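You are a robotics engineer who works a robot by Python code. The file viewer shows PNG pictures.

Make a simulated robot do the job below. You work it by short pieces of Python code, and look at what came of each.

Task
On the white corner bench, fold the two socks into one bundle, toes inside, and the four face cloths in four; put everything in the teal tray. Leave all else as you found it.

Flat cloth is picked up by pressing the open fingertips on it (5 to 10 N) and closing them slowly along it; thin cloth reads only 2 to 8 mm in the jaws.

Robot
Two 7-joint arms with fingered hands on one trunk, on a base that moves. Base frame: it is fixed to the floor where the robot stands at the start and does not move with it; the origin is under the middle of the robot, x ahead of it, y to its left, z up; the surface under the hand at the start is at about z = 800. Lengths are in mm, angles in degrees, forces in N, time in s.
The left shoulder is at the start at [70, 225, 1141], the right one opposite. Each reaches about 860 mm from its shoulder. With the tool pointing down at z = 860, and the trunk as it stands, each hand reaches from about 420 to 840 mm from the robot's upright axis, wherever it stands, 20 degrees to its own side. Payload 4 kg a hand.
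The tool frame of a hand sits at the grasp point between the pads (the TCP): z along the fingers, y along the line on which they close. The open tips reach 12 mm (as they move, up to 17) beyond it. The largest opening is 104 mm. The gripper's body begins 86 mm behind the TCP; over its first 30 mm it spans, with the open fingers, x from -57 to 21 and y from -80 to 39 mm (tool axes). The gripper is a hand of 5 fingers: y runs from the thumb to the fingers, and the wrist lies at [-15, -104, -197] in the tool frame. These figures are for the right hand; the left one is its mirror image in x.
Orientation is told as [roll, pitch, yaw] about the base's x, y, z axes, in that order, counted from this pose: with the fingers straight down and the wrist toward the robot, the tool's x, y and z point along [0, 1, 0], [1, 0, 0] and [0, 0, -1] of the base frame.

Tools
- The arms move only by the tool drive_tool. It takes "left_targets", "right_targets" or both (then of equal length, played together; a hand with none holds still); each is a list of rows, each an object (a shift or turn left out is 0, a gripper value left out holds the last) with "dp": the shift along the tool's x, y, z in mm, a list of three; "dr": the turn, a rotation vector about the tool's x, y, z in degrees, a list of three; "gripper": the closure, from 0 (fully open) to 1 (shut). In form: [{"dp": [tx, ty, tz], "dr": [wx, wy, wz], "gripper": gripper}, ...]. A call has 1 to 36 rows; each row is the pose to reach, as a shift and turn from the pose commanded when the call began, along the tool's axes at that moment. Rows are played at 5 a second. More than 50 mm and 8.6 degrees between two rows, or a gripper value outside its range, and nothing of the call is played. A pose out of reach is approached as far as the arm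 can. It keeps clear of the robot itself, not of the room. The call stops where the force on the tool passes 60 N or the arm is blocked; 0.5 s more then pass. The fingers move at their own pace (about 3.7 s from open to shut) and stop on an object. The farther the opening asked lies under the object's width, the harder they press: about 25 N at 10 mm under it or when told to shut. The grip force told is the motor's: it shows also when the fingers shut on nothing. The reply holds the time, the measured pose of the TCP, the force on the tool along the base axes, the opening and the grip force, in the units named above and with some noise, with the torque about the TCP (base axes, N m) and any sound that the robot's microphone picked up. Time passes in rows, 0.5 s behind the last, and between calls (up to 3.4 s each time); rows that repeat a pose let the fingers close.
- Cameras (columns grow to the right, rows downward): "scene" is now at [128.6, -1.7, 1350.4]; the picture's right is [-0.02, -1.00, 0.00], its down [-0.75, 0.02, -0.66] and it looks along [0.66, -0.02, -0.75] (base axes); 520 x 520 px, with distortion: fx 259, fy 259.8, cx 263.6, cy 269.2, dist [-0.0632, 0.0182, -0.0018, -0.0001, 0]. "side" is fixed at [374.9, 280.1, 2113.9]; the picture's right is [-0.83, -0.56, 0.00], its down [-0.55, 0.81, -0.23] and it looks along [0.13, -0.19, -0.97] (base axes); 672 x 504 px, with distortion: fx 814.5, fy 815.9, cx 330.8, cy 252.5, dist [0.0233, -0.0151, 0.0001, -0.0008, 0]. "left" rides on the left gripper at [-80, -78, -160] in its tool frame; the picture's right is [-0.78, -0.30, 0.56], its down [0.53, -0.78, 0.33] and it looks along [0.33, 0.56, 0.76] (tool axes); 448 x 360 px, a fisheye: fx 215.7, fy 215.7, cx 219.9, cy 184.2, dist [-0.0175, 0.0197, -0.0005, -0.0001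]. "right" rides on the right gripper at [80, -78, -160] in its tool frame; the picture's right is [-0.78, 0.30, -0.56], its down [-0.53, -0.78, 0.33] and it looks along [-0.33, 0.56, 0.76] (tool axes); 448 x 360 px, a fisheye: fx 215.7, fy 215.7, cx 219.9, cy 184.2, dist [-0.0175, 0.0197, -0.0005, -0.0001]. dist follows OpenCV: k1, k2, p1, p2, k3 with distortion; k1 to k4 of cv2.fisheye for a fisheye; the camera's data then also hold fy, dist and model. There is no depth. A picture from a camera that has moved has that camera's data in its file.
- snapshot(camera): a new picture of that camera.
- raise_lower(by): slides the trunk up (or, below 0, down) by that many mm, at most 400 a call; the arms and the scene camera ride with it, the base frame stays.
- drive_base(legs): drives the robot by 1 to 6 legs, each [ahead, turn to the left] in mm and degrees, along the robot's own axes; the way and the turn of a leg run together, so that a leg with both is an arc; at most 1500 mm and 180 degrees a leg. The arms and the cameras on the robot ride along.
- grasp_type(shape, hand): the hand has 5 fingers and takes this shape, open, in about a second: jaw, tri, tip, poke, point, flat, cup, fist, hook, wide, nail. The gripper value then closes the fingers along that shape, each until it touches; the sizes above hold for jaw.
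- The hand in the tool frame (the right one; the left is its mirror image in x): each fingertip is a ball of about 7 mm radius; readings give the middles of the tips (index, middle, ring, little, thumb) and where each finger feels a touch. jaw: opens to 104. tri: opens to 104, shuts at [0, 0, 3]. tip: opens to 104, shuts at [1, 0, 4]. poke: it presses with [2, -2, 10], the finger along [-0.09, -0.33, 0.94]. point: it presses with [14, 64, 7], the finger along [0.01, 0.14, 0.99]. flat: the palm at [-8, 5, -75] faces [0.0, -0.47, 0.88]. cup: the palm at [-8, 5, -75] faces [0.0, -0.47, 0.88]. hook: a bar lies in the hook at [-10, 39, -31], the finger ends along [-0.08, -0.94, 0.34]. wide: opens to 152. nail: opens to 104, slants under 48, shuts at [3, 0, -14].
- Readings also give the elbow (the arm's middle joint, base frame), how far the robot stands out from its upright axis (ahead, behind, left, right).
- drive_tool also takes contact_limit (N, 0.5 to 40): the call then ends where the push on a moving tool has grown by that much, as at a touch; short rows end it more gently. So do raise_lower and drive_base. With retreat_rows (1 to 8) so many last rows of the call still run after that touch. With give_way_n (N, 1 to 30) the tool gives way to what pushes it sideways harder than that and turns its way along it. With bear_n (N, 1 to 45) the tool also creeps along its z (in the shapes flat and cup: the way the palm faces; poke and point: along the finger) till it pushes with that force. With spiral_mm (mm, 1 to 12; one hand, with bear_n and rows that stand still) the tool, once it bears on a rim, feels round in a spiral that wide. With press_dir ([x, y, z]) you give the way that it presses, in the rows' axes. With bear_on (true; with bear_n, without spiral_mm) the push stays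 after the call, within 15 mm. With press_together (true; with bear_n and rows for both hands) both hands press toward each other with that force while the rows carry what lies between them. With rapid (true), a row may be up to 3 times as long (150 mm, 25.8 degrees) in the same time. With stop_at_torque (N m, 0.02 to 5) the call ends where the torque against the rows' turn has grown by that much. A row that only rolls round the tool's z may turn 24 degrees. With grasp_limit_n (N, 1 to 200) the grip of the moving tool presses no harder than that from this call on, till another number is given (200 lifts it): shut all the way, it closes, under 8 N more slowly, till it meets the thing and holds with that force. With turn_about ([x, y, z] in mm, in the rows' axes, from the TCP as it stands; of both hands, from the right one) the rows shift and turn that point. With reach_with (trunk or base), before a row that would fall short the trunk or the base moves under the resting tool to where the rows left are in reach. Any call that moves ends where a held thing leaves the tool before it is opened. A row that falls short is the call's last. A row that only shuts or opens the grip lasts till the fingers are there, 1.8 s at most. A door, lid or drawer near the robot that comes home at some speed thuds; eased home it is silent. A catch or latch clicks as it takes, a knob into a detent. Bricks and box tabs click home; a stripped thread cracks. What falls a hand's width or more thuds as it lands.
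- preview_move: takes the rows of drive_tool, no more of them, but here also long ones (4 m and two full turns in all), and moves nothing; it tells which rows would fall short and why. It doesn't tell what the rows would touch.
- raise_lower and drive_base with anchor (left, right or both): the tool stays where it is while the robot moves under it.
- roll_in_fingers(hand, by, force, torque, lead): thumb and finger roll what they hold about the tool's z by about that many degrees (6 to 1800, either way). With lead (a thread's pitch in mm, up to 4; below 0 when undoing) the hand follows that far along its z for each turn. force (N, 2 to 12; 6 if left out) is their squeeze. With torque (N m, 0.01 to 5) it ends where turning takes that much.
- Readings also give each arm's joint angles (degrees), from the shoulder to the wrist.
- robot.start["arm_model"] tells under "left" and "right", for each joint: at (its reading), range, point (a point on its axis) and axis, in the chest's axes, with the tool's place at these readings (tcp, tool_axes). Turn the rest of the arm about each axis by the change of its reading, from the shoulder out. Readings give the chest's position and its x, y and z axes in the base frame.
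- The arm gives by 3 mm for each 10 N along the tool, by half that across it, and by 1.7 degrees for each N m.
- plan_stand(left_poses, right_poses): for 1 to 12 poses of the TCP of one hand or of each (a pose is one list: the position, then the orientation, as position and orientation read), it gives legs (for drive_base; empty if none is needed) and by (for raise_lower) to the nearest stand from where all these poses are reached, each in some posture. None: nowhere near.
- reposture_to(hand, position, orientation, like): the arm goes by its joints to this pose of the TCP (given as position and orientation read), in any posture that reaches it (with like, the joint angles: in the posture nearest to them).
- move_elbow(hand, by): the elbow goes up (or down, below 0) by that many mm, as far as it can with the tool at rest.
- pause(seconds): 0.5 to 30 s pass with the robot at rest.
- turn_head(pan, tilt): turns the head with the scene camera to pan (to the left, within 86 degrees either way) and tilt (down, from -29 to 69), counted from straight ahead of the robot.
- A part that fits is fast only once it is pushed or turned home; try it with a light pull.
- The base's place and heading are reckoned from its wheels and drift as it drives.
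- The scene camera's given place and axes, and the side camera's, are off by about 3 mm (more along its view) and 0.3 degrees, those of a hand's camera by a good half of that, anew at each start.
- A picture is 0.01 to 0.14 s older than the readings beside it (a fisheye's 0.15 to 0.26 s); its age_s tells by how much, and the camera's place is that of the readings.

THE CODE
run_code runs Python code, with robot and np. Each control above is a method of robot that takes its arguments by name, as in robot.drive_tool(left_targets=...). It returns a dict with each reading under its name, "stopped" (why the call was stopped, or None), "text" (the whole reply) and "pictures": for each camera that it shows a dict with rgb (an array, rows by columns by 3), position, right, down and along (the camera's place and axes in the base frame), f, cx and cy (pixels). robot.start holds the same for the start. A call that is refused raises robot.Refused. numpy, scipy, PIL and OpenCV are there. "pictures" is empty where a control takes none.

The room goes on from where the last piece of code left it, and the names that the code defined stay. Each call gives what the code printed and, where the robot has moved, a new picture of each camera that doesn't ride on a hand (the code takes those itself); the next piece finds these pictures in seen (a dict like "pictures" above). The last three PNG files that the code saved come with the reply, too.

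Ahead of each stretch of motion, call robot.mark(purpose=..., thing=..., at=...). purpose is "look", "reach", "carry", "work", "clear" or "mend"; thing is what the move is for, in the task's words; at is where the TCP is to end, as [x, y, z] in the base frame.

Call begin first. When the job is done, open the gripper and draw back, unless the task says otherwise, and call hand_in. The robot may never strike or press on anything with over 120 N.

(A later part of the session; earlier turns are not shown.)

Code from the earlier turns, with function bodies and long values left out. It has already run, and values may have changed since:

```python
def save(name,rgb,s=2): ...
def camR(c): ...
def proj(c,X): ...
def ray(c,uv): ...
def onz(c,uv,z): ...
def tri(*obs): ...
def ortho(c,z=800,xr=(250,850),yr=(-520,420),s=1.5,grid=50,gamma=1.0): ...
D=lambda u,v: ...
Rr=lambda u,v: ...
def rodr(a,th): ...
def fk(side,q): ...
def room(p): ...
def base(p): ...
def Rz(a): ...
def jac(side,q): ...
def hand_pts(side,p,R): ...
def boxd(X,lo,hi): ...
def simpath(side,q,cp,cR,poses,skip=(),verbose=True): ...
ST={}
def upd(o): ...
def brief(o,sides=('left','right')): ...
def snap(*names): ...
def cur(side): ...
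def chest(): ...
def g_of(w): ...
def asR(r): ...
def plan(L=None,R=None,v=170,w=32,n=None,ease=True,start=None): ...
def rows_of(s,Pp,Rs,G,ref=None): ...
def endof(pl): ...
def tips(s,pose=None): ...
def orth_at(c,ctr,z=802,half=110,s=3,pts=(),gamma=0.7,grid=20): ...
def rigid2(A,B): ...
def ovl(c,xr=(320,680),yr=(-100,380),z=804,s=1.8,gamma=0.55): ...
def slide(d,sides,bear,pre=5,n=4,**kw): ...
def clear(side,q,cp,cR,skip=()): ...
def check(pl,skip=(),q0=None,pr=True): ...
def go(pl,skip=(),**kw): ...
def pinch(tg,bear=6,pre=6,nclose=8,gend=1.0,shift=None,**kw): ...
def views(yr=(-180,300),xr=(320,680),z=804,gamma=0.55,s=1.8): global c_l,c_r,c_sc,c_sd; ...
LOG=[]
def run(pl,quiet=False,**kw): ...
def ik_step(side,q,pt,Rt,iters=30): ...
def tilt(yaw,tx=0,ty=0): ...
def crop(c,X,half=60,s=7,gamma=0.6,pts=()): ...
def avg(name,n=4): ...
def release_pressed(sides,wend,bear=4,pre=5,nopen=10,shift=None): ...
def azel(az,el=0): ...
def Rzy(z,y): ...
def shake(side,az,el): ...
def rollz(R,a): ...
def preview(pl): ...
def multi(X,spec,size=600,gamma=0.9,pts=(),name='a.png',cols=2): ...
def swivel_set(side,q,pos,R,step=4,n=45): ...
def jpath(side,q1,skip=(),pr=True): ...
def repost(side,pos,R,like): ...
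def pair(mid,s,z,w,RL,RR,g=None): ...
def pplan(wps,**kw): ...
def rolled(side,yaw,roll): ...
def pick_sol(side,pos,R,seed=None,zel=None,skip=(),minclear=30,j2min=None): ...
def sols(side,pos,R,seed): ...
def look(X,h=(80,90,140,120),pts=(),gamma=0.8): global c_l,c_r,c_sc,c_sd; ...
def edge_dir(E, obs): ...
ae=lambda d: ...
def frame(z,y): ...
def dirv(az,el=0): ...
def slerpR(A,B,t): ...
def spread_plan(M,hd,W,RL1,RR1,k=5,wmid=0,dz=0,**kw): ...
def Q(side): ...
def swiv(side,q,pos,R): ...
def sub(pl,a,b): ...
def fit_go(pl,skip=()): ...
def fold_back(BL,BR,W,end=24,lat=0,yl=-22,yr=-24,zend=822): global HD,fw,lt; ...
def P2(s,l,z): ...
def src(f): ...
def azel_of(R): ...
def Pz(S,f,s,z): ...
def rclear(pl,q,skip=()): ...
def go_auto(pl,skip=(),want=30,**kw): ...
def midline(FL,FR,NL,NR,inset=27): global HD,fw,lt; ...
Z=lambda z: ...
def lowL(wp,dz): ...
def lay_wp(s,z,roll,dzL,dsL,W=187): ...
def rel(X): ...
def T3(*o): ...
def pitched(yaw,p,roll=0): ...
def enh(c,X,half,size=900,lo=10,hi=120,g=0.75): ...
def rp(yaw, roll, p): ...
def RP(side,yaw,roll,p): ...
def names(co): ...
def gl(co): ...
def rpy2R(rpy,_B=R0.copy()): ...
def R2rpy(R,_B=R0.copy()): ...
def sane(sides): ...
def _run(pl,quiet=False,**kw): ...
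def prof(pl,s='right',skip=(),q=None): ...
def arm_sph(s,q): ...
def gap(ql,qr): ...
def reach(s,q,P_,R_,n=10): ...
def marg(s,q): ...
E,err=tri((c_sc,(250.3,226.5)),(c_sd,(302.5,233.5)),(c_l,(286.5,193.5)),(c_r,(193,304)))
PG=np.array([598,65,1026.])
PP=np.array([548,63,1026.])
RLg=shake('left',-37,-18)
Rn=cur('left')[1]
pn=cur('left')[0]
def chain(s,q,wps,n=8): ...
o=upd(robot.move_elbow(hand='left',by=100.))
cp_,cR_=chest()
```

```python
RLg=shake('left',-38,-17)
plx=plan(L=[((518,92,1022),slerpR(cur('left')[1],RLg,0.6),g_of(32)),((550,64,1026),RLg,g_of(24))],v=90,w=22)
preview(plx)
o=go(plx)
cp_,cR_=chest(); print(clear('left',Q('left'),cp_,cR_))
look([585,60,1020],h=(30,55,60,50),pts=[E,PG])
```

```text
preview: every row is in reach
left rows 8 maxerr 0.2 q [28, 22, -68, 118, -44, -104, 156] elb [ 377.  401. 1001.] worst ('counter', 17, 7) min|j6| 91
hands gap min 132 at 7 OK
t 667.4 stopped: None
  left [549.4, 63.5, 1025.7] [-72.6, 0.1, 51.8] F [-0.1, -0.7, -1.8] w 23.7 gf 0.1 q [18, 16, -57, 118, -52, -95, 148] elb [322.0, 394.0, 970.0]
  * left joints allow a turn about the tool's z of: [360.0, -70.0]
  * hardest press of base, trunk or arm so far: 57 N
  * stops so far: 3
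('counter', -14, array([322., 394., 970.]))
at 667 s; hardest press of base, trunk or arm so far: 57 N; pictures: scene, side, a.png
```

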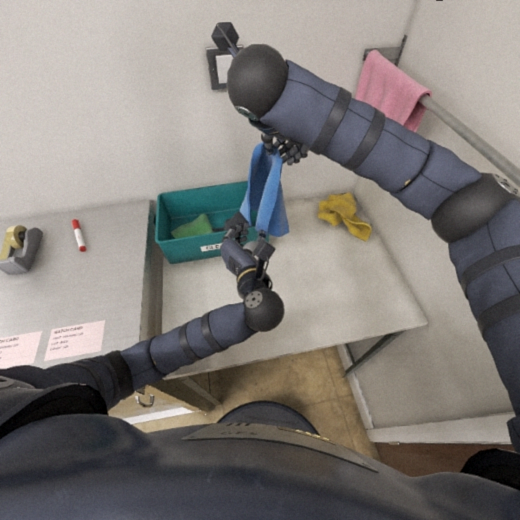

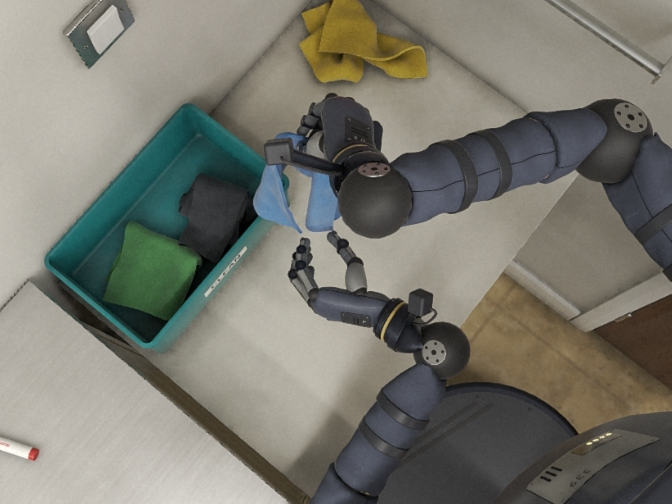

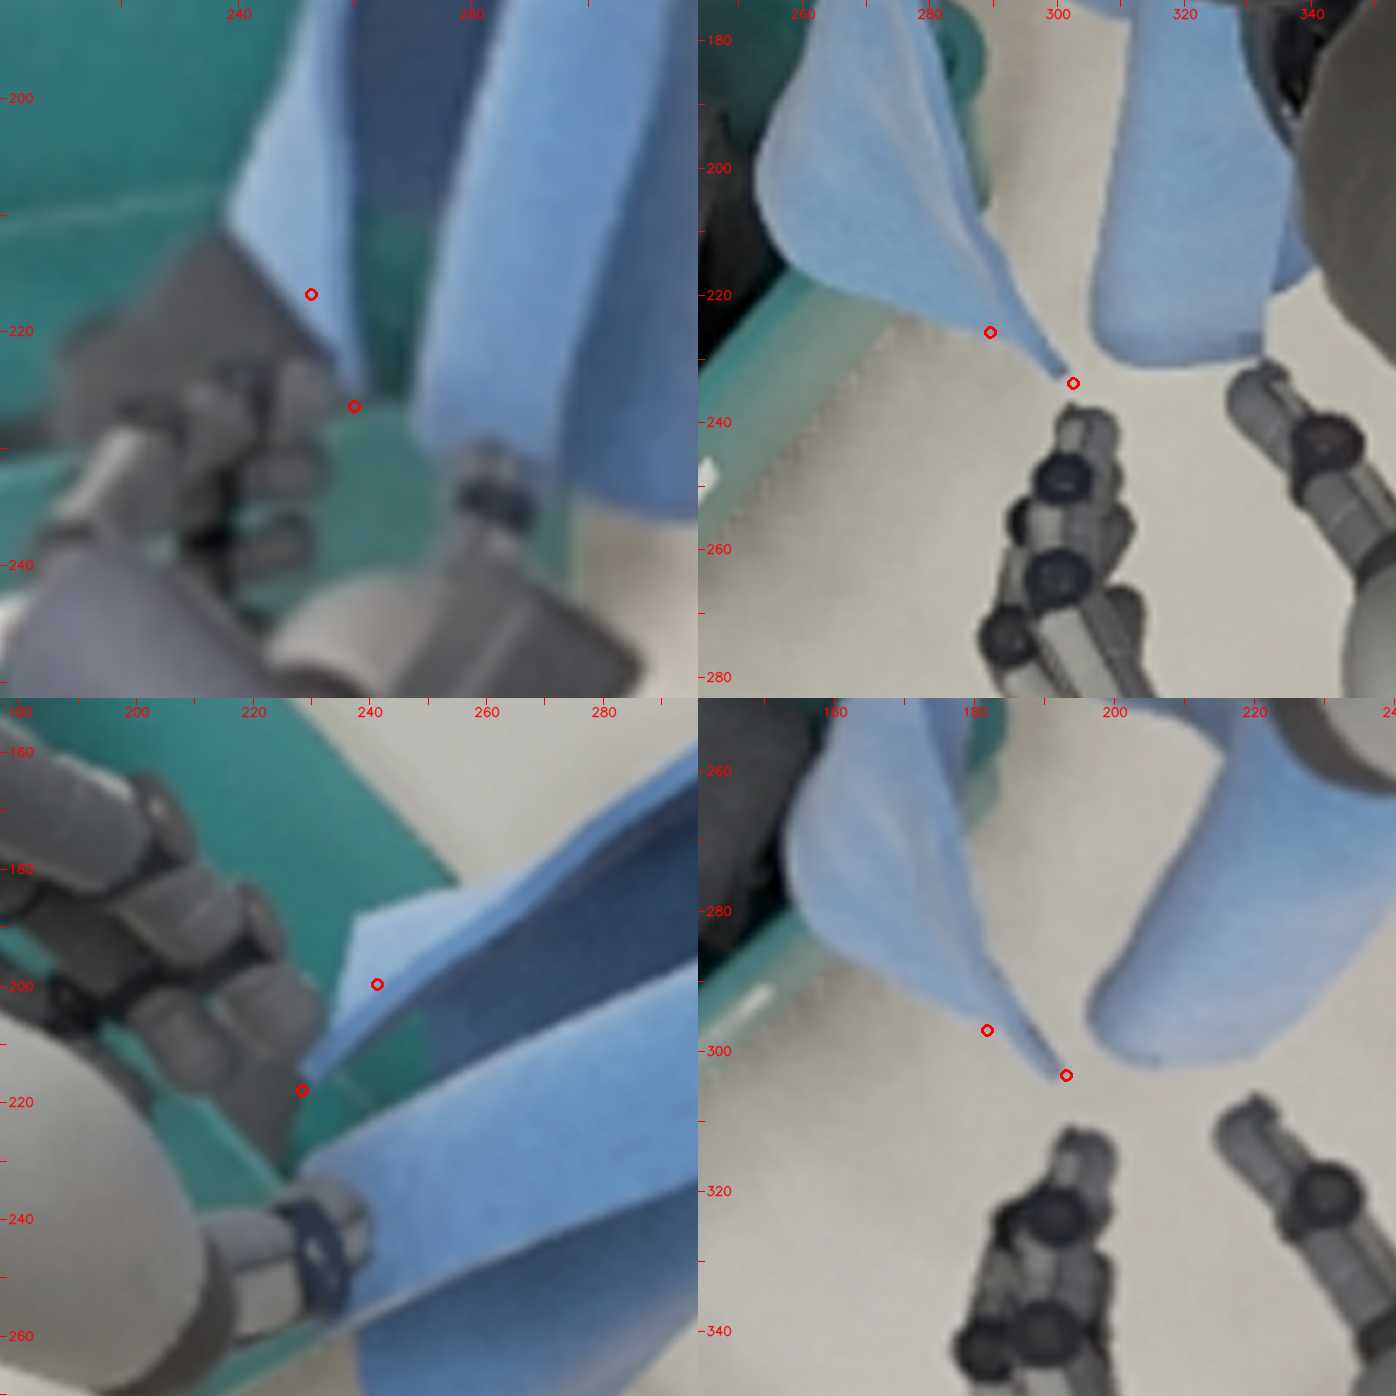

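```python
plx=plan(L=[((574,68,1026),RLg,g_of(24)),((598,67,1026),RLg,g_of(24))],v=50)
r=check(plx); print(clear('left',r['left'],cp_,cR_))
o=run(plx)
print(clear('left',Q('left'),cp_,cR_))
look([595,62,1022],h=(30,55,60,50))
```

```text
left rows 7 maxerr 0.1 q [21, 19, -53, 114, -46, -90, 149] elb [343. 399. 980.] worst ('counter', -13, 0) min|j6| 90
hands gap min 103 at 6 NOT OK
('counter', -4, array([343., 399., 980.]))
t 669.3 stopped: None
  left [598.4, 67.2, 1026.4] [-73.1, -0.1, 51.8] F [-1.2, -1.5, -0.4] w 24.1 gf 0.1 q [20, 18, -52, 114, -46, -89, 148] elb [340.0, 398.0, 978.0]
  * left joints allow a turn about the tool's z of: [220.0, -80.0]
  * hardest press of base, trunk or arm so far: 57 N
  * stops so far: 3
('counter', -6, array([340., 399., 978.]))
at 669 s; hardest press of base, trunk or arm so far: 57 N; pictures: scene, side, a.png
```

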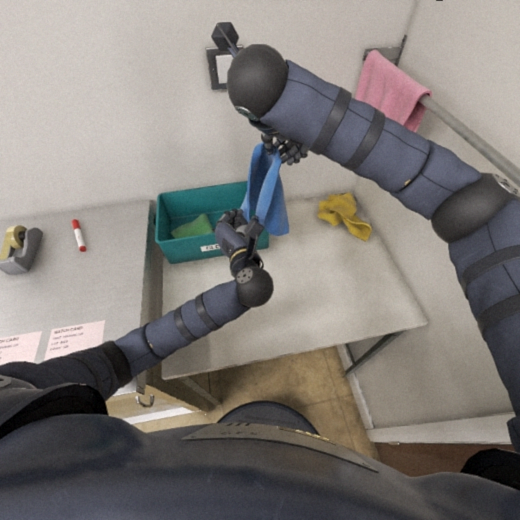

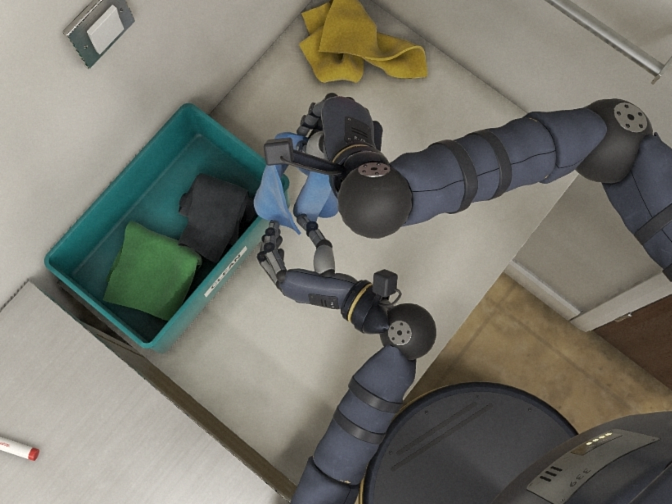

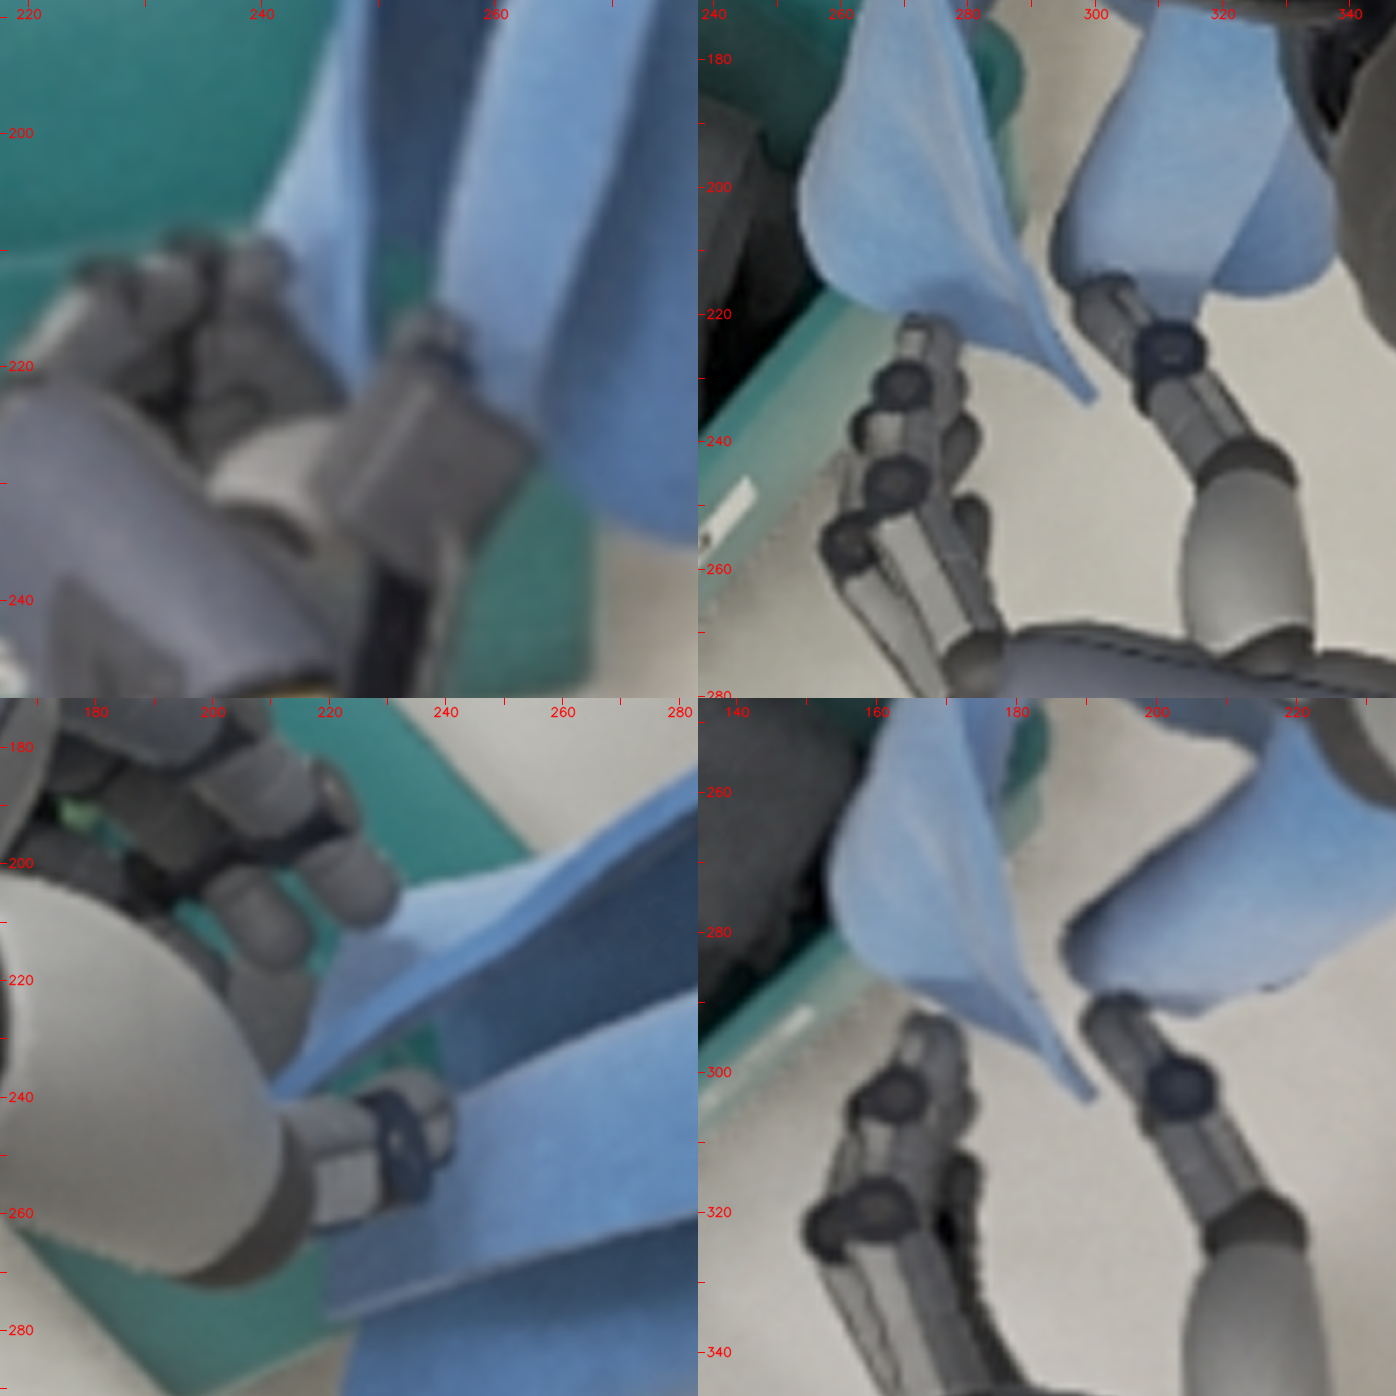

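```python
p,Rn=cur('left')
plx=plan(L=[(p+Rn[:,2]*4-Rn[:,1]*2,Rn,1.0)],n=6,ease=False)
Pp,Rs,G=plx['left']; plx={'left':(np.vstack([Pp,Pp[-1:],Pp[-1:]]),list(Rs)+[Rs[-1]]*2,np.r_[G,1,1])}
o=run(plx,grasp_limit_n=14)
look([595,62,1022],h=(30,55,60,50)); print(ST['left_fingertips'])
```

```text
t 672.2 stopped: None
  left [599.9, 63.0, 1024.9] [-73.1, -0.1, 51.8] F [-0.6, -1.1, -0.4] w 7.0 gf 13.4 q [21, 18, -53, 113, -46, -89, 149] elb [343.0, 395.0, 980.0]
  * left_mean force: [-0.56, -1.09, -0.32]
  * right_mean force: [1.14, -2.02, -0.39]
  * left joints allow a turn about the tool's z of: [220.0, -80.0]
  * hardest press of base, trunk or arm so far: 57 N
  * stops so far: 3
[[-7.1, 10.1, 3.7], [11.3, 8.3, 1.6], [28.2, 4.7, 1.1], [42.7, 8.3, -10.9], [-0.3, -4.6, 0.5]]
at 672 s; hardest press of base, trunk or arm so far: 57 N; pictures: scene, side, a.png
```

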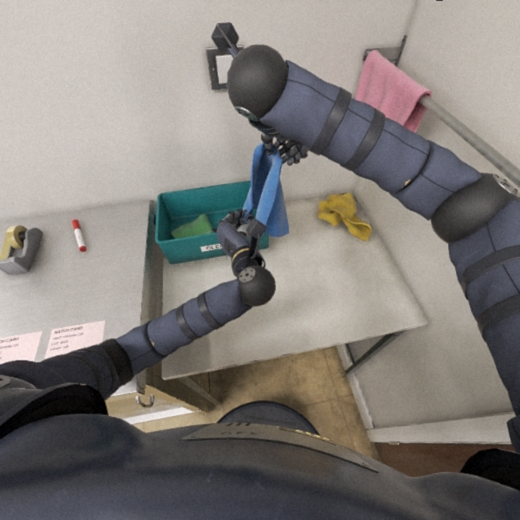

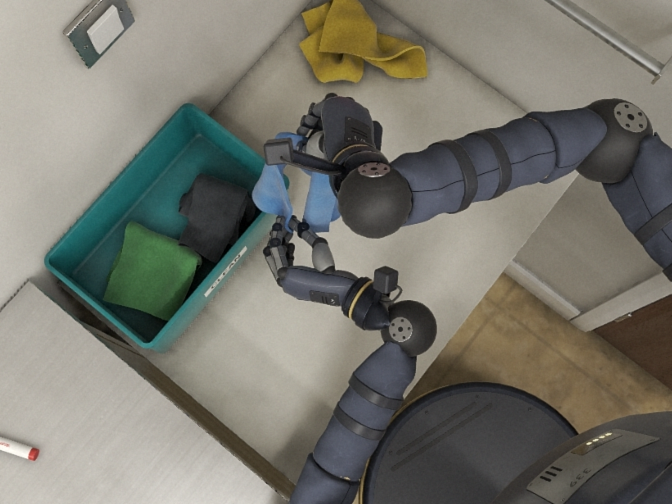

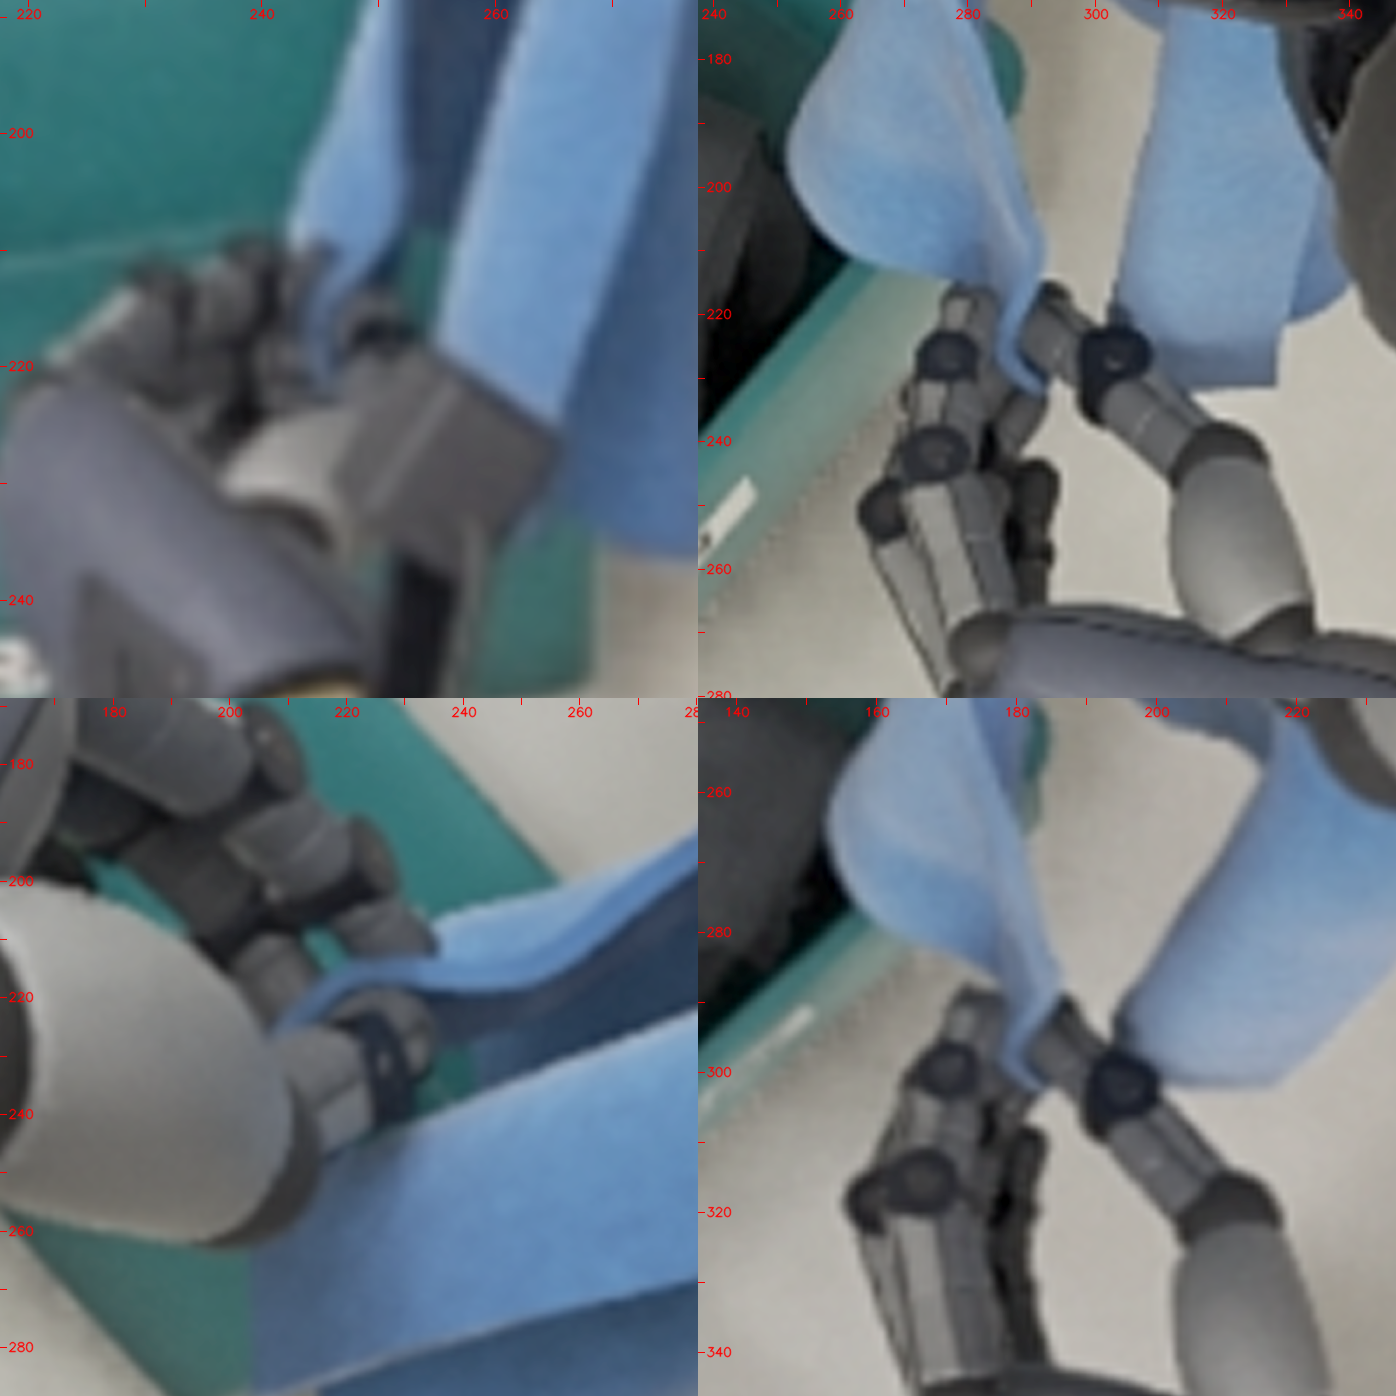

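```python
def yr_(side,R):
    y=R[:,1]; z=R[:,2]; yaw=np.degrees(np.arctan2(y[1],y[0])); l_=dirv(yaw+90)
    return round(yaw),round(np.degrees(np.arcsin(z@l_))*(1 if side=='right' else -1)),round(np.degrees(np.arcsin(y[2])))
for i,(pl_,q0_,ch_,q1_) in enumerate(LOG):
    if len(pl_)==2 and i<len(LOG)-12:
        a,b=pl_['left'],pl_['right']
        if min(a[2][-1],b[2][-1])>0.99 or min(a[2][0],b[2][0])>0.95:
            print(i,len(a[0]),'L',a[0][0].round().tolist(),'->',a[0][-1].round().tolist(),yr_('left',a[1][0]),yr_('left',a[1][-1]),'| R',b[0][0].round().tolist(),'->',b[0][-1].round().tolist(),yr_('right',b[1][0]),yr_('right',b[1][-1]),'g',round(a[2][-1],2),'qL',q1_['left'].round().astype(int).tolist(),'qR',q1_['right'].round().astype(int).tolist())
```

```text
19 12 L [498.0, 37.0, 1020.0] -> [525.0, 172.0, 1095.0] (-24, 58, 0) (-24, 40, 0) | R [509.0, -1.0, 1210.0] -> [483.0, -30.0, 1095.0] (-40, 64, 0) (-55, 48, 0) g 1.0 qL [48, 79, -52, 132, 70, -41, 70] qR [35, 22, -48, 133, 6, -94, 106]
20 23 L [520.0, 171.0, 1093.0] -> [596.0, 158.0, 902.0] (-24, 40, 0) (-36, 12, 0) | R [479.0, -25.0, 1093.0] -> [559.0, -36.0, 902.0] (-55, 47, 0) (-62, 12, 0) g 1.0 qL [46, 57, -67, 108, 45, -47, 49] qR [44, 6, -63, 87, 3, -98, 99]
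21 15 L [593.0, 158.0, 903.0] -> [474.0, 167.0, 820.0] (-35, 12, 0) (-36, 0, 0) | R [556.0, -37.0, 902.0] -> [466.0, -29.0, 820.0] (-62, 12, 0) (-62, 0, 0) g 1.0 qL [31, 52, -76, 121, 8, -62, 68] qR [35, 9, -70, 90, -1, -104, 100]
22 11 L [475.0, 168.0, 821.0] -> [490.0, 195.0, 895.0] (-36, 0, 0) (-70, 0, 0) | R [466.0, -30.0, 821.0] -> [462.0, -55.0, 890.0] (-62, 0, 0) (-55, 0, 0) g 0.52 qL [48, 67, -81, 124, 47, -40, 21] qR [39, 16, -67, 104, 5, -109, 92]
26 17 L [430.0, 135.0, 820.0] -> [596.0, 128.0, 886.0] (-90, 0, 0) (-80, 0, 0) | R [475.0, -33.0, 831.0] -> [590.0, -38.0, 846.0] (-5, 0, 0) (-5, 0, 0) g 1.0 qL [65, 50, -89, 94, 82, -37, -15] qR [35, 4, -46, 76, 12, -66, 26]
27 12 L [594.0, 130.0, 881.0] -> [506.0, 157.0, 838.0] (-81, 0, 0) (-100, 0, 0) | R [588.0, -37.0, 847.0] -> [508.0, -17.0, 830.0] (-5, 0, 0) (-15, 0, 0) g 1.0 qL [58, 54, -92, 102, 88, -35, -38] qR [22, 8, -48, 94, -2, -74, 41]
28 13 L [505.0, 157.0, 838.0] -> [520.0, 200.0, 895.0] (-100, 0, 0) (-100, 0, 0) | R [508.0, -17.0, 830.0] -> [480.0, -125.0, 900.0] (-15, 0, 0) (-20, 0, 0) g 0.42 qL [62, 64, -88, 108, 97, -42, -45] qR [26, 22, -39, 108, 11, -83, 39]
35 18 L [512.0, 96.0, 1195.0] -> [520.0, 205.0, 960.0] (-10, 58, 0) (-22, 35, 0) | R [571.0, 78.0, 910.0] -> [548.0, 65.0, 1175.0] (1, 83, 0) (-30, 35, 0) g 1.0 qL [50, 80, -82, 128, 34, -25, 88] qR [64, 10, -52, 112, 35, -94, 91]
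42 6 L [476.0, 126.0, 962.0] -> [486.0, 152.0, 986.0] (-96, 79, -15) (-80, 67, -16) | R [440.0, 77.0, 1169.0] -> [444.0, 45.0, 1155.0] (68, 50, 0) (43, 48, -2) g 1.0 qL [36, 39, -38, 81, 112, -91, 2] qR [57, 16, -39, 92, 100, -91, 16]
43 15 L [488.0, 156.0, 992.0] -> [505.0, 191.0, 1085.0] (-76, 65, -16) (-35, 36, 0) | R [445.0, 39.0, 1151.0] -> [465.0, -11.0, 1085.0] (37, 47, -2) (-35, 40, 0) g 1.0 qL [18, 74, -19, 132, 82, -51, 46] qR [27, 15, -32, 133, 19, -93, 74]
44 15 L [496.0, 193.0, 1083.0] -> [600.0, 174.0, 877.0] (-35, 36, 0) (-26, 18, 0) | R [458.0, -9.0, 1083.0] -> [560.0, -31.0, 877.0] (-34, 40, 0) (-30, 21, 0) g 1.0 qL [19, 48, -37, 107, 40, -52, 44] qR [28, 11, -44, 93, 9, -68, 60]
45 10 L [593.0, 173.0, 877.0] -> [453.0, 199.0, 822.0] (-26, 18, 0) (-22, 10, 0) | R [554.0, -30.0, 877.0] -> [420.0, -6.0, 822.0] (-29, 21, 0) (-24, 10, 0) g 1.0 qL [-5, 47, -39, 126, 4, -60, 64] qR [13, 21, -53, 112, -3, -75, 62]
46 6 L [454.0, 199.0, 826.0] -> [465.0, 197.0, 848.0] (-22, 10, 1) (-22, 7, 14) | R [424.0, -6.0, 827.0] -> [456.0, -12.0, 850.0] (-24, 10, 1) (-25, 14, 13) g 1.0 qL [-10, 46, -39, 129, -16, -57, 69] qR [11, 21, -53, 111, -15, -63, 66]
47 15 L [467.0, 196.0, 853.0] -> [454.0, 199.0, 829.0] (-22, 8, 12) (-20, 11, 0) | R [456.0, -12.0, 852.0] -> [435.0, -13.0, 829.0] (-26, 14, 12) (-58, 11, 0) g 1.0 qL [-4, 47, -39, 127, 3, -62, 66] qR [12, 8, -52, 105, -22, -93, 87]
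48 6 L [455.0, 198.0, 830.0] -> [455.0, 197.0, 830.0] (-20, 11, 0) (-20, 11, 0) | R [435.0, -12.0, 830.0] -> [436.0, -11.0, 830.0] (-58, 11, 0) (-58, 11, 0) g 0.71 qL [-4, 47, -39, 127, 3, -62, 66] qR [12, 8, -52, 105, -22, -93, 87]
51 13 L [511.0, 61.0, 823.0] -> [607.0, 193.0, 1040.0] (-42, 4, 0) (-24, 28, 0) | R [397.0, -95.0, 823.0] -> [572.0, -4.0, 1040.0] (-19, 4, 0) (-24, 28, 0) g 1.0 qL [24, 56, -20, 116, 62, -65, 45] qR [44, 12, -44, 103, 27, -81, 63]
52 15 L [621.0, 191.0, 1033.0] -> [435.0, 224.0, 826.0] (-24, 27, 0) (-26, 5, 0) | R [586.0, -6.0, 1032.0] -> [400.0, 26.0, 826.0] (-24, 28, 0) (-4, 5, 0) g 1.0 qL [-12, 48, -35, 130, 1, -62, 58] qR [25, 28, -69, 114, 6, -70, 57]
54 10 L [497.0, 189.0, 821.0] -> [590.0, 172.0, 948.0] (-22, 6, 0) (-15, 15, 0) | R [457.0, 12.0, 822.0] -> [551.0, -10.0, 948.0] (-3, 6, 0) (-12, 15, 0) g 1.0 qL [17, 40, -24, 119, 29, -77, 52] qR [43, 17, -54, 98, 28, -74, 51]
55 11 L [596.0, 171.0, 936.0] -> [468.0, 198.0, 826.0] (-15, 14, 0) (-20, 6, 0) | R [558.0, -11.0, 936.0] -> [429.0, 16.0, 826.0] (-12, 14, 0) (-5, 6, 0) g 1.0 qL [-6, 39, -33, 125, 1, -67, 57] qR [26, 25, -66, 109, 9, -68, 54]
62 6 L [550.0, 190.0, 990.0] -> [550.0, 190.0, 990.0] (-28, 16, 0) (-25, 1, 0) | R [539.0, 149.0, 980.0] -> [541.0, 141.0, 999.0] (-26, 65, 0) (-22, 65, 0) g 1.0 qL [31, 51, -40, 130, 33, -87, 55] qR [34, 17, -63, 105, 14, -37, 100]
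73 11 L [523.0, 174.0, 1163.0] -> [605.0, 181.0, 1075.0] (-91, 45, 0) (-100, 38, 0) | R [487.0, 117.0, 1004.0] -> [575.0, 9.0, 1075.0] (-6, 73, 0) (-20, 32, 0) g 1.0 qL [64, 36, -45, 61, 109, -107, -36] qR [49, 14, -45, 104, 35, -79, 64]
74 16 L [617.0, 176.0, 1072.0] -> [408.0, 208.0, 829.0] (-100, 37, 0) (-100, 1, 0) | R [587.0, 5.0, 1072.0] -> [378.0, 37.0, 829.0] (-20, 32, 0) (-10, 9, 0) g 1.0 qL [13, 59, -50, 120, 67, -47, -34] qR [22, 28, -70, 118, 2, -72, 66]
79 11 L [515.0, 164.0, 819.0] -> [602.0, 170.0, 939.0] (-17, 5, 0) (-17, 15, 0) | R [478.0, 11.0, 904.0] -> [556.0, -10.0, 948.0] (-10, 13, 0) (-11, 15, 0) g 1.0 qL [16, 37, -22, 115, 30, -75, 44] qR [45, 18, -56, 97, 30, -72, 52]
80 12 L [606.0, 169.0, 927.0] -> [477.0, 204.0, 827.0] (-18, 15, 0) (-17, 6, 0) | R [561.0, -12.0, 940.0] -> [420.0, 24.0, 827.0] (-11, 15, 0) (-11, 6, 0) g 1.0 qL [-8, 37, -29, 125, 2, -68, 54] qR [25, 24, -68, 111, 4, -74, 62]
106 13 L [537.0, 140.0, 1291.0] -> [569.0, 272.0, 955.0] (-22, 46, 0) (-16, 34, 0) | R [487.0, 82.0, 1038.0] -> [521.0, 4.0, 955.0] (-38, 61, 0) (-32, 28, 0) g 1.0 qL [-12, 37, 14, 120, 59, -64, 27] qR [39, 22, -60, 111, 16, -74, 85]
107 13 L [574.0, 265.0, 952.0] -> [469.0, 264.0, 829.0] (-16, 33, 0) (-16, 9, 8) | R [528.0, -2.0, 952.0] -> [422.0, -6.0, 829.0] (-32, 28, 0) (-26, 10, 8) g 1.0 qL [-31, 22, -3, 129, 4, -50, 31] qR [27, 29, -75, 113, -9, -75, 85]
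115 14 L [552.0, 140.0, 1341.0] -> [576.0, 268.0, 960.0] (-23, 50, 0) (-12, 32, 0) | R [503.0, 152.0, 1049.0] -> [524.0, -24.0, 960.0] (-48, 61, 0) (-34, 26, 0) g 1.0 qL [-9, 35, 14, 123, 51, -69, 32] qR [36, 22, -53, 110, 16, -78, 79]
116 12 L [574.0, 269.0, 957.0] -> [474.0, 285.0, 835.0] (-12, 31, 0) (-12, 8, 7) | R [522.0, -24.0, 956.0] -> [423.0, -7.0, 835.0] (-34, 25, 0) (-26, 10, 7) g 1.0 qL [-32, 20, 1, 130, 5, -53, 30] qR [25, 27, -71, 114, -8, -76, 81]
at 672 s; hardest press of base, trunk or arm so far: 57 N; pictures: none, as the robot has not moved
```

```python
HD=-10; fw=dirv(HD); lt=dirv(HD+90)
RLs=rolled('left',-22,24)
for M,RRs in [((590,95,1075),rolled('right',-30,30)),((590,110,1075),rolled('right',-40,35)),((590,120,1075),rolled('right',-50,35))]:
    plx=spread_plan(M,-10,180,RLs,RRs,wmid=8,w=26)
    q=prof(plx,'right'); print(clear('right',q,cp_,cR_),q.round())
    q=prof(plx,'left'); print(clear('left',q,cp_,cR_),q.round())
    r=check(plx)
for s,e in swiv('right',Q('right'),*cur('right'))[:10]: print(np.round(s).astype(int).tolist(),clear('right',s,cp_,cR_))
```

```text
[('rail', -2), ('rail', -5), ('brk', -10), ('brk', -18), ('brk', -25), ('brk', -31), ('brk', -36), ('brk', -39), ('brk', -40), ('brk', -39), ('brk', -36), ('brk', -32), ('brk', -27), ('brk', -21), ('brk', -18), ('brk', -17), ('brk', -15), ('brk', -13), ('brk', -11), ('brk', -10)]
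('brk', -10, array([ 231., -268., 1168.])) [ 69.  24. -72. 106.  39. -73.  94.]
[('count', -4), ('count', -2), ('count', 2), ('count', 10), ('count', 21), ('count', 33), ('count', 48), ('count', 65), ('count', 83), ('count', 102), ('trayF', 117), ('trayF', 121), ('trayF', 124), ('trayF', 128), ('trayF', 132), ('trayF', 137), ('trayF', 141), ('trayF', 145), ('trayF', 149), ('trayF', 150)]
('trayF', 150, array([ 424.,  592., 1199.])) [ 53.  68. -51. 120.  64. -59.  60.]
left rows 19 maxerr 0.2 q [53, 68, -51, 120, 64, -59, 60] elb [ 424.  592. 1200.] worst ('counter', -2, 0) min|j6| 55
right rows 19 maxerr 0.2 q [69, 24, -72, 106, 39, -73, 94] elb [ 231. -268. 1168.] worst ('brk', -40, 7) min|j6| 73
hands gap min 98 at 2 NOT OK
[('rail', -2), ('rail', -4), ('brk', -9), ('brk', -15), ('brk', -21), ('brk', -26), ('brk', -30), ('brk', -33), ('brk', -34), ('brk', -33), ('brk', -31), ('brk', -28), ('brk', -24), ('brk', -18), ('brk', -13), ('brk', -7), ('brk', -1), ('brk', 2), ('brk', 5), ('brk', 6)]
('brk', 6, array([ 238., -255., 1159.])) [ 68.  21. -73. 108.  30. -79. 109.]
[('count', -4), ('count', -2), ('count', 3), ('count', 11), ('count', 22), ('count', 35), ('count', 50), ('count', 67), ('count', 86), ('count', 107), ('trayF', 117), ('trayF', 121), ('trayF', 125), ('trayF', 129), ('trayF', 133), ('trayF', 137), ('trayF', 141), ('trayF', 146), ('trayF', 149), ('trayF', 150)]
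('trayF', 150, array([ 414.,  604., 1207.])) [ 52.  71. -51. 120.  66. -58.  58.]
left rows 19 maxerr 0.2 q [52, 71, -51, 120, 66, -58, 58] elb [ 414.  604. 1207.] worst ('counter', -2, 0) min|j6| 53
right rows 19 maxerr 0.2 q [68, 21, -73, 108, 30, -79, 109] elb [ 239. -255. 1159.] worst ('brk', -34, 7) min|j6| 79
hands gap min 96 at 3 NOT OK
[('rail', -2), ('rail', -4), ('brk', -7), ('brk', -12), ('brk', -16), ('brk', -20), ('brk', -23), ('brk', -25), ('brk', -26), ('brk', -27), ('brk', -26), ('brk', -24), ('brk', -22), ('brk', -18), ('brk', -15), ('brk', -11), ('brk', -6), ('brk', -1), ('brk', 2), ('brk', 4)]
('brk', 4, array([ 259., -232., 1161.])) [ 69.  16. -76. 108.  25. -89. 120.]
[('count', -4), ('count', -2), ('count', 3), ('count', 11), ('count', 22), ('count', 36), ('count', 51), ('count', 69), ('count', 89), ('count', 110), ('trayF', 118), ('trayF', 121), ('trayF', 125), ('trayF', 129), ('trayF', 133), ('trayF', 137), ('trayF', 142), ('trayF', 146), ('trayF', 149), ('trayF', 151)]
('trayF', 150, array([ 407.,  611., 1212.])) [ 51.  73. -50. 120.  68. -56.  57.]
left rows 19 maxerr 0.2 q [51, 73, -50, 120, 68, -56, 57] elb [ 407.  611. 1212.] worst ('counter', -2, 0) min|j6| 51
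right rows 19 maxerr 0.2 q [69, 16, -76, 108, 25, -89, 120] elb [ 259. -232. 1161.] worst ('brk', -27, 8) min|j6| 89
hands gap min 94 at 3 NOT OK
[73, -2, -56, 89, 19, -115, 109] ('brk', 37, array([ 313., -148., 1189.]))
[74, -2, -57, 89, 20, -115, 110] ('brk', 33, array([ 313., -151., 1194.]))
[76, 0, -60, 89, 24, -114, 113] ('brk', 22, array([ 313., -158., 1205.]))
[79, 1, -63, 89, 27, -112, 116] ('brk', 12, array([ 313., -165., 1217.]))
[81, 2, -66, 89, 31, -111, 118] ('brk', 4, array([ 312., -172., 1229.]))
[83, 3, -69, 89, 35, -110, 121] ('rail', -2, array([ 311., -177., 1242.]))
[86, 4, -72, 89, 38, -108, 123] ('rail', -7, array([ 310., -182., 1255.]))
[88, 5, -75, 89, 41, -106, 125] ('brk', -11, array([ 309., -186., 1268.]))
[91, 5, -78, 89, 45, -104, 127] ('brk', -14, array([ 307., -189., 1282.]))
[94, 6, -81, 89, 48, -102, 129] ('brk', -13, array([ 306., -191., 1297.]))
at 672 s; hardest press of base, trunk or arm so far: 57 N; pictures: none, as the robot has not moved
```

```python
for M,RRs in [((600,115,1075),rolled('right',-70,35)),((600,135,1070),rolled('right',-70,40)),((600,135,1070),rolled('right',-75,48)),((610,140,1065),rolled('right',-65,35))]:
    plx=spread_plan(M,-10,180,RLs,RRs,wmid=8,w=26)
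    q=prof(plx,'right'); print(clear('right',q,cp_,cR_),q.round())
    r=check(plx); print('gap',round(gap(r['left'],r['right'])))
    S_=swiv('right',q,plx['right'][0][-1],RRs); print([(e.round().tolist(),round(s[1]),round(s[5])) for s,e in S_[:14:3]])
```

```text
[('rail', -2), ('rail', -3), ('brk', -4), ('brk', -6), ('brk', -8), ('brk', -10), ('brk', -11), ('brk', -11), ('brk', -11), ('brk', -10), ('brk', -9), ('brk', -8), ('brk', -6), ('brk', -3), ('brk', 0), ('brk', 4), ('brk', 7), ('brk', 11), ('brk', 14), ('brk', 16)]
('brk', 16, array([ 289., -188., 1166.])) [  70.    7.  -78.  100.   22. -105.  135.]
left rows 19 maxerr 0.2 q [53, 71, -51, 118, 68, -57, 56] elb [ 414.  604. 1209.] worst ('counter', -2, 0) min|j6| 51
right rows 19 maxerr 0.1 q [70, 7, -78, 100, 22, -105, 135] elb [ 289. -188. 1167.] worst ('brk', -11, 5) min|j6| 105
hands gap min 79 at 18 NOT OK
gap 79
[([211.0, 19.0, 1018.0], -23, -97), ([224.0, -25.0, 1022.0], -16, -102), ([239.0, -70.0, 1036.0], -10, -106), ([254.0, -110.0, 1059.0], -4, -108), ([267.0, -143.0, 1089.0], 1, -108)]
[('rail', -2), ('rail', -3), ('brk', -4), ('brk', -6), ('brk', -7), ('brk', -8), ('brk', -8), ('brk', -8), ('brk', -7), ('brk', -6), ('brk', -4), ('brk', -1), ('brk', 2), ('brk', 5), ('brk', 9), ('brk', 14), ('brk', 18), ('brk', 23), ('brk', 27), ('brk', 29)]
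('brk', 29, array([ 289., -180., 1156.])) [  69.    5.  -80.  101.   17. -103.  140.]
left rows 19 maxerr 0.2 q [51, 75, -51, 118, 70, -54, 53] elb [ 400.  619. 1218.] worst ('counter', -2, 0) min|j6| 48
right rows 19 maxerr 0.2 q [69, 5, -80, 101, 17, -103, 140] elb [ 289. -180. 1157.] worst ('brk', -8, 4) min|j6| 103
hands gap min 80 at 8 NOT OK
gap 86
[([197.0, 19.0, 1008.0], -22, -93), ([209.0, -15.0, 1011.0], -17, -97), ([228.0, -61.0, 1024.0], -10, -102), ([245.0, -101.0, 1047.0], -5, -104), ([261.0, -135.0, 1078.0], 0, -106)]
[('rail', -2), ('rail', -3), ('brk', -5), ('brk', -6), ('brk', -8), ('brk', -8), ('brk', -8), ('brk', -8), ('brk', -6), ('brk', -4), ('brk', -1), ('brk', 2), ('brk', 7), ('brk', 11), ('brk', 16), ('brk', 22), ('brk', 28), ('brk', 34), ('brk', 38), ('brk', 40)]
('brk', 40, array([ 285., -176., 1145.])) [  67.    5.  -82.  103.    9. -104.  149.]
left rows 19 maxerr 0.2 q [51, 75, -51, 118, 70, -54, 53] elb [ 400.  619. 1218.] worst ('counter', -2, 0) min|j6| 48
right rows 19 maxerr 0.2 q [67, 5, -82, 103, 9, -104, 149] elb [ 285. -176. 1145.] worst ('brk', -8, 3) min|j6| 104
hands gap min 74 at 8 NOT OK
gap 91
[([179.0, 23.0, 997.0], -21, -88), ([192.0, -11.0, 999.0], -16, -92), ([213.0, -58.0, 1012.0], -9, -98), ([233.0, -99.0, 1035.0], -4, -102), ([253.0, -133.0, 1066.0], 0, -104)]
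[('rail', -2), ('rail', -3), ('brk', -4), ('brk', -5), ('brk', -6), ('brk', -7), ('brk', -7), ('brk', -7), ('brk', -6), ('brk', -5), ('brk', -3), ('brk', -1), ('brk', 1), ('brk', 5), ('brk', 8), ('brk', 12), ('brk', 16), ('brk', 21), ('brk', 24), ('brk', 25)]
('brk', 26, array([ 293., -177., 1163.])) [  70.    5.  -79.   98.   21. -100.  133.]
left rows 19 maxerr 0.2 q [51, 75, -52, 116, 72, -52, 51] elb [ 401.  618. 1219.] worst ('counter', -2, 0) min|j6| 46
right rows 19 maxerr 0.1 q [70, 5, -79, 98, 21, -100, 133] elb [ 293. -177. 1164.] worst ('brk', -7, 4) min|j6| 100
hands gap min 84 at 17 NOT OK
gap 84
[([210.0, 20.0, 1018.0], -23, -94), ([227.0, -28.0, 1024.0], -16, -99), ([243.0, -72.0, 1040.0], -9, -102), ([258.0, -110.0, 1065.0], -4, -103), ([273.0, -142.0, 1097.0], 0, -103)]
at 672 s; hardest press of base, trunk or arm so far: 57 N; pictures: none, as the robot has not moved
```

```python
RL_=cur('left')[1]
for (p1,R1,p2,R2) in [((614,22,1125),rolled('right',-71,30),(592,48,1068),rolled('right',-64,34)),((616,35,1128),rolled('right',-70,34),(594,55,1068),rolled('right',-60,36))]:
    p2=np.array(p2,float); pL2=p2+lt*180
    plx=plan(L=[((606,150,1048),slerpR(RL_,RLs,0.5),1.0),(pL2,RLs,1.0)],R=[(p1,R1,1.0),(p2,R2,1.0)],v=120,w=26)
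    q=prof(plx,'right'); print(clear('right',q,cp_,cR_),q.round())
    r=check(plx); print('gap',round(gap(r['left'],r['right'])),'dist',np.linalg.norm(plx['left'][0]-plx['right'][0],axis=1).round())
```

```text
[('rail', -2), ('rail', -2), ('brk', -1), ('brk', 0), ('brk', 1), ('brk', 3), ('brk', 5), ('brk', 7), ('brk', 9), ('brk', 11), ('brk', 13), ('brk', 13), ('brk', 13), ('brk', 14), ('brk', 14), ('brk', 15), ('brk', 16), ('brk', 17), ('brk', 19), ('brk', 19)]
('brk', 19, array([ 292., -182., 1167.])) [  71.    5.  -79.   98.   23. -100.  132.]
left rows 19 maxerr 0.2 q [50, 74, -50, 117, 71, -54, 52] elb [ 402.  617. 1215.] worst ('counter', -2, 0) min|j6| 48
right rows 19 maxerr 0.2 q [71, 5, -79, 98, 23, -100, 132] elb [ 292. -182. 1168.] worst ('rail', -2, 0) min|j6| 100
hands gap min 58 at 9 NOT OK
gap 84 dist [166. 163. 159. 155. 153. 151. 149. 149. 149. 150. 152. 154. 157. 160.
 165. 169. 174. 178. 180.]
[('rail', -2), ('rail', -2), ('brk', 0), ('brk', 2), ('brk', 4), ('brk', 6), ('brk', 8), ('brk', 10), ('brk', 12), ('brk', 14), ('brk', 15), ('brk', 15), ('brk', 15), ('brk', 14), ('brk', 14), ('brk', 14), ('brk', 15), ('brk', 15), ('brk', 16), ('brk', 16)]
('brk', 16, array([ 287., -189., 1165.])) [ 70.   7. -79. 100.  22. -95. 130.]
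left rows 19 maxerr 0.2 q [50, 75, -50, 116, 72, -53, 50] elb [ 398.  620. 1218.] worst ('counter', -2, 0) min|j6| 48
right rows 19 maxerr 0.2 q [70, 7, -79, 100, 22, -95, 130] elb [ 288. -189. 1165.] worst ('rail', -2, 0) min|j6| 95
hands gap min 51 at 8 NOT OK
gap 92 dist [166. 163. 158. 153. 149. 145. 143. 141. 140. 141. 142. 144. 148. 152.
 158. 164. 172. 177. 180.]
at 672 s; hardest press of base, trunk or arm so far: 57 N; pictures: none, as the robot has not moved
```

```python
p2=np.array([594,58,1068.]); R2_=rolled('right',-61,37)
plx=plan(L=[((606,165,1048),slerpR(RL_,RLs,0.5),1.0),(p2+lt*180,RLs,1.0)],R=[((618,38,1128),rolled('right',-70,35),1.0),(p2,R2_,1.0)],v=120,w=26)
q=prof(plx,'right')
robot.mark(purpose='work',thing='blue face cloth',at=p2.tolist())
o=run(plx); cp_,cR_=chest(); print(clear('right',Q('right'),cp_,cR_))
look([605,145,980],h=(110,150,170,170))
```

```text
[('rail', -2), ('rail', -1), ('brk', 0), ('brk', 3), ('brk', 5), ('brk', 7), ('brk', 9), ('brk', 11), ('brk', 14), ('brk', 16), ('brk', 17), ('brk', 17), ('brk', 17), ('brk', 17), ('brk', 17), ('brk', 17), ('brk', 18), ('brk', 18), ('brk', 19), ('brk', 19)]
t 676.7 stopped: None
  left [624.5, 235.6, 1067.7] [-24.1, -0.3, -21.9] F [0.8, 0.0, -0.5] w 5.2 gf 14.1 q [47, 75, -47, 117, 72, -53, 50] elb [395.0, 623.0, 1216.0]
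  right [594.6, 58.0, 1068.0] [36.7, 0.2, -61.5] F [0.9, -2.4, 0.7] w 7.4 gf 15.0 q [75, 7, -85, 100, 26, -94, 137] elb [295.0, -191.0, 1192.0]
  * left joints allow a turn about the tool's z of: [200.0, -140.0]
  * right joints allow a turn about the tool's z of: [60.0, -360.0]
  * hardest press of base, trunk or arm so far: 57 N
  * stops so far: 3
('brk', -3, array([ 296., -191., 1192.]))
at 677 s; hardest press of base, trunk or arm so far: 57 N; pictures: scene, side, a.png
```

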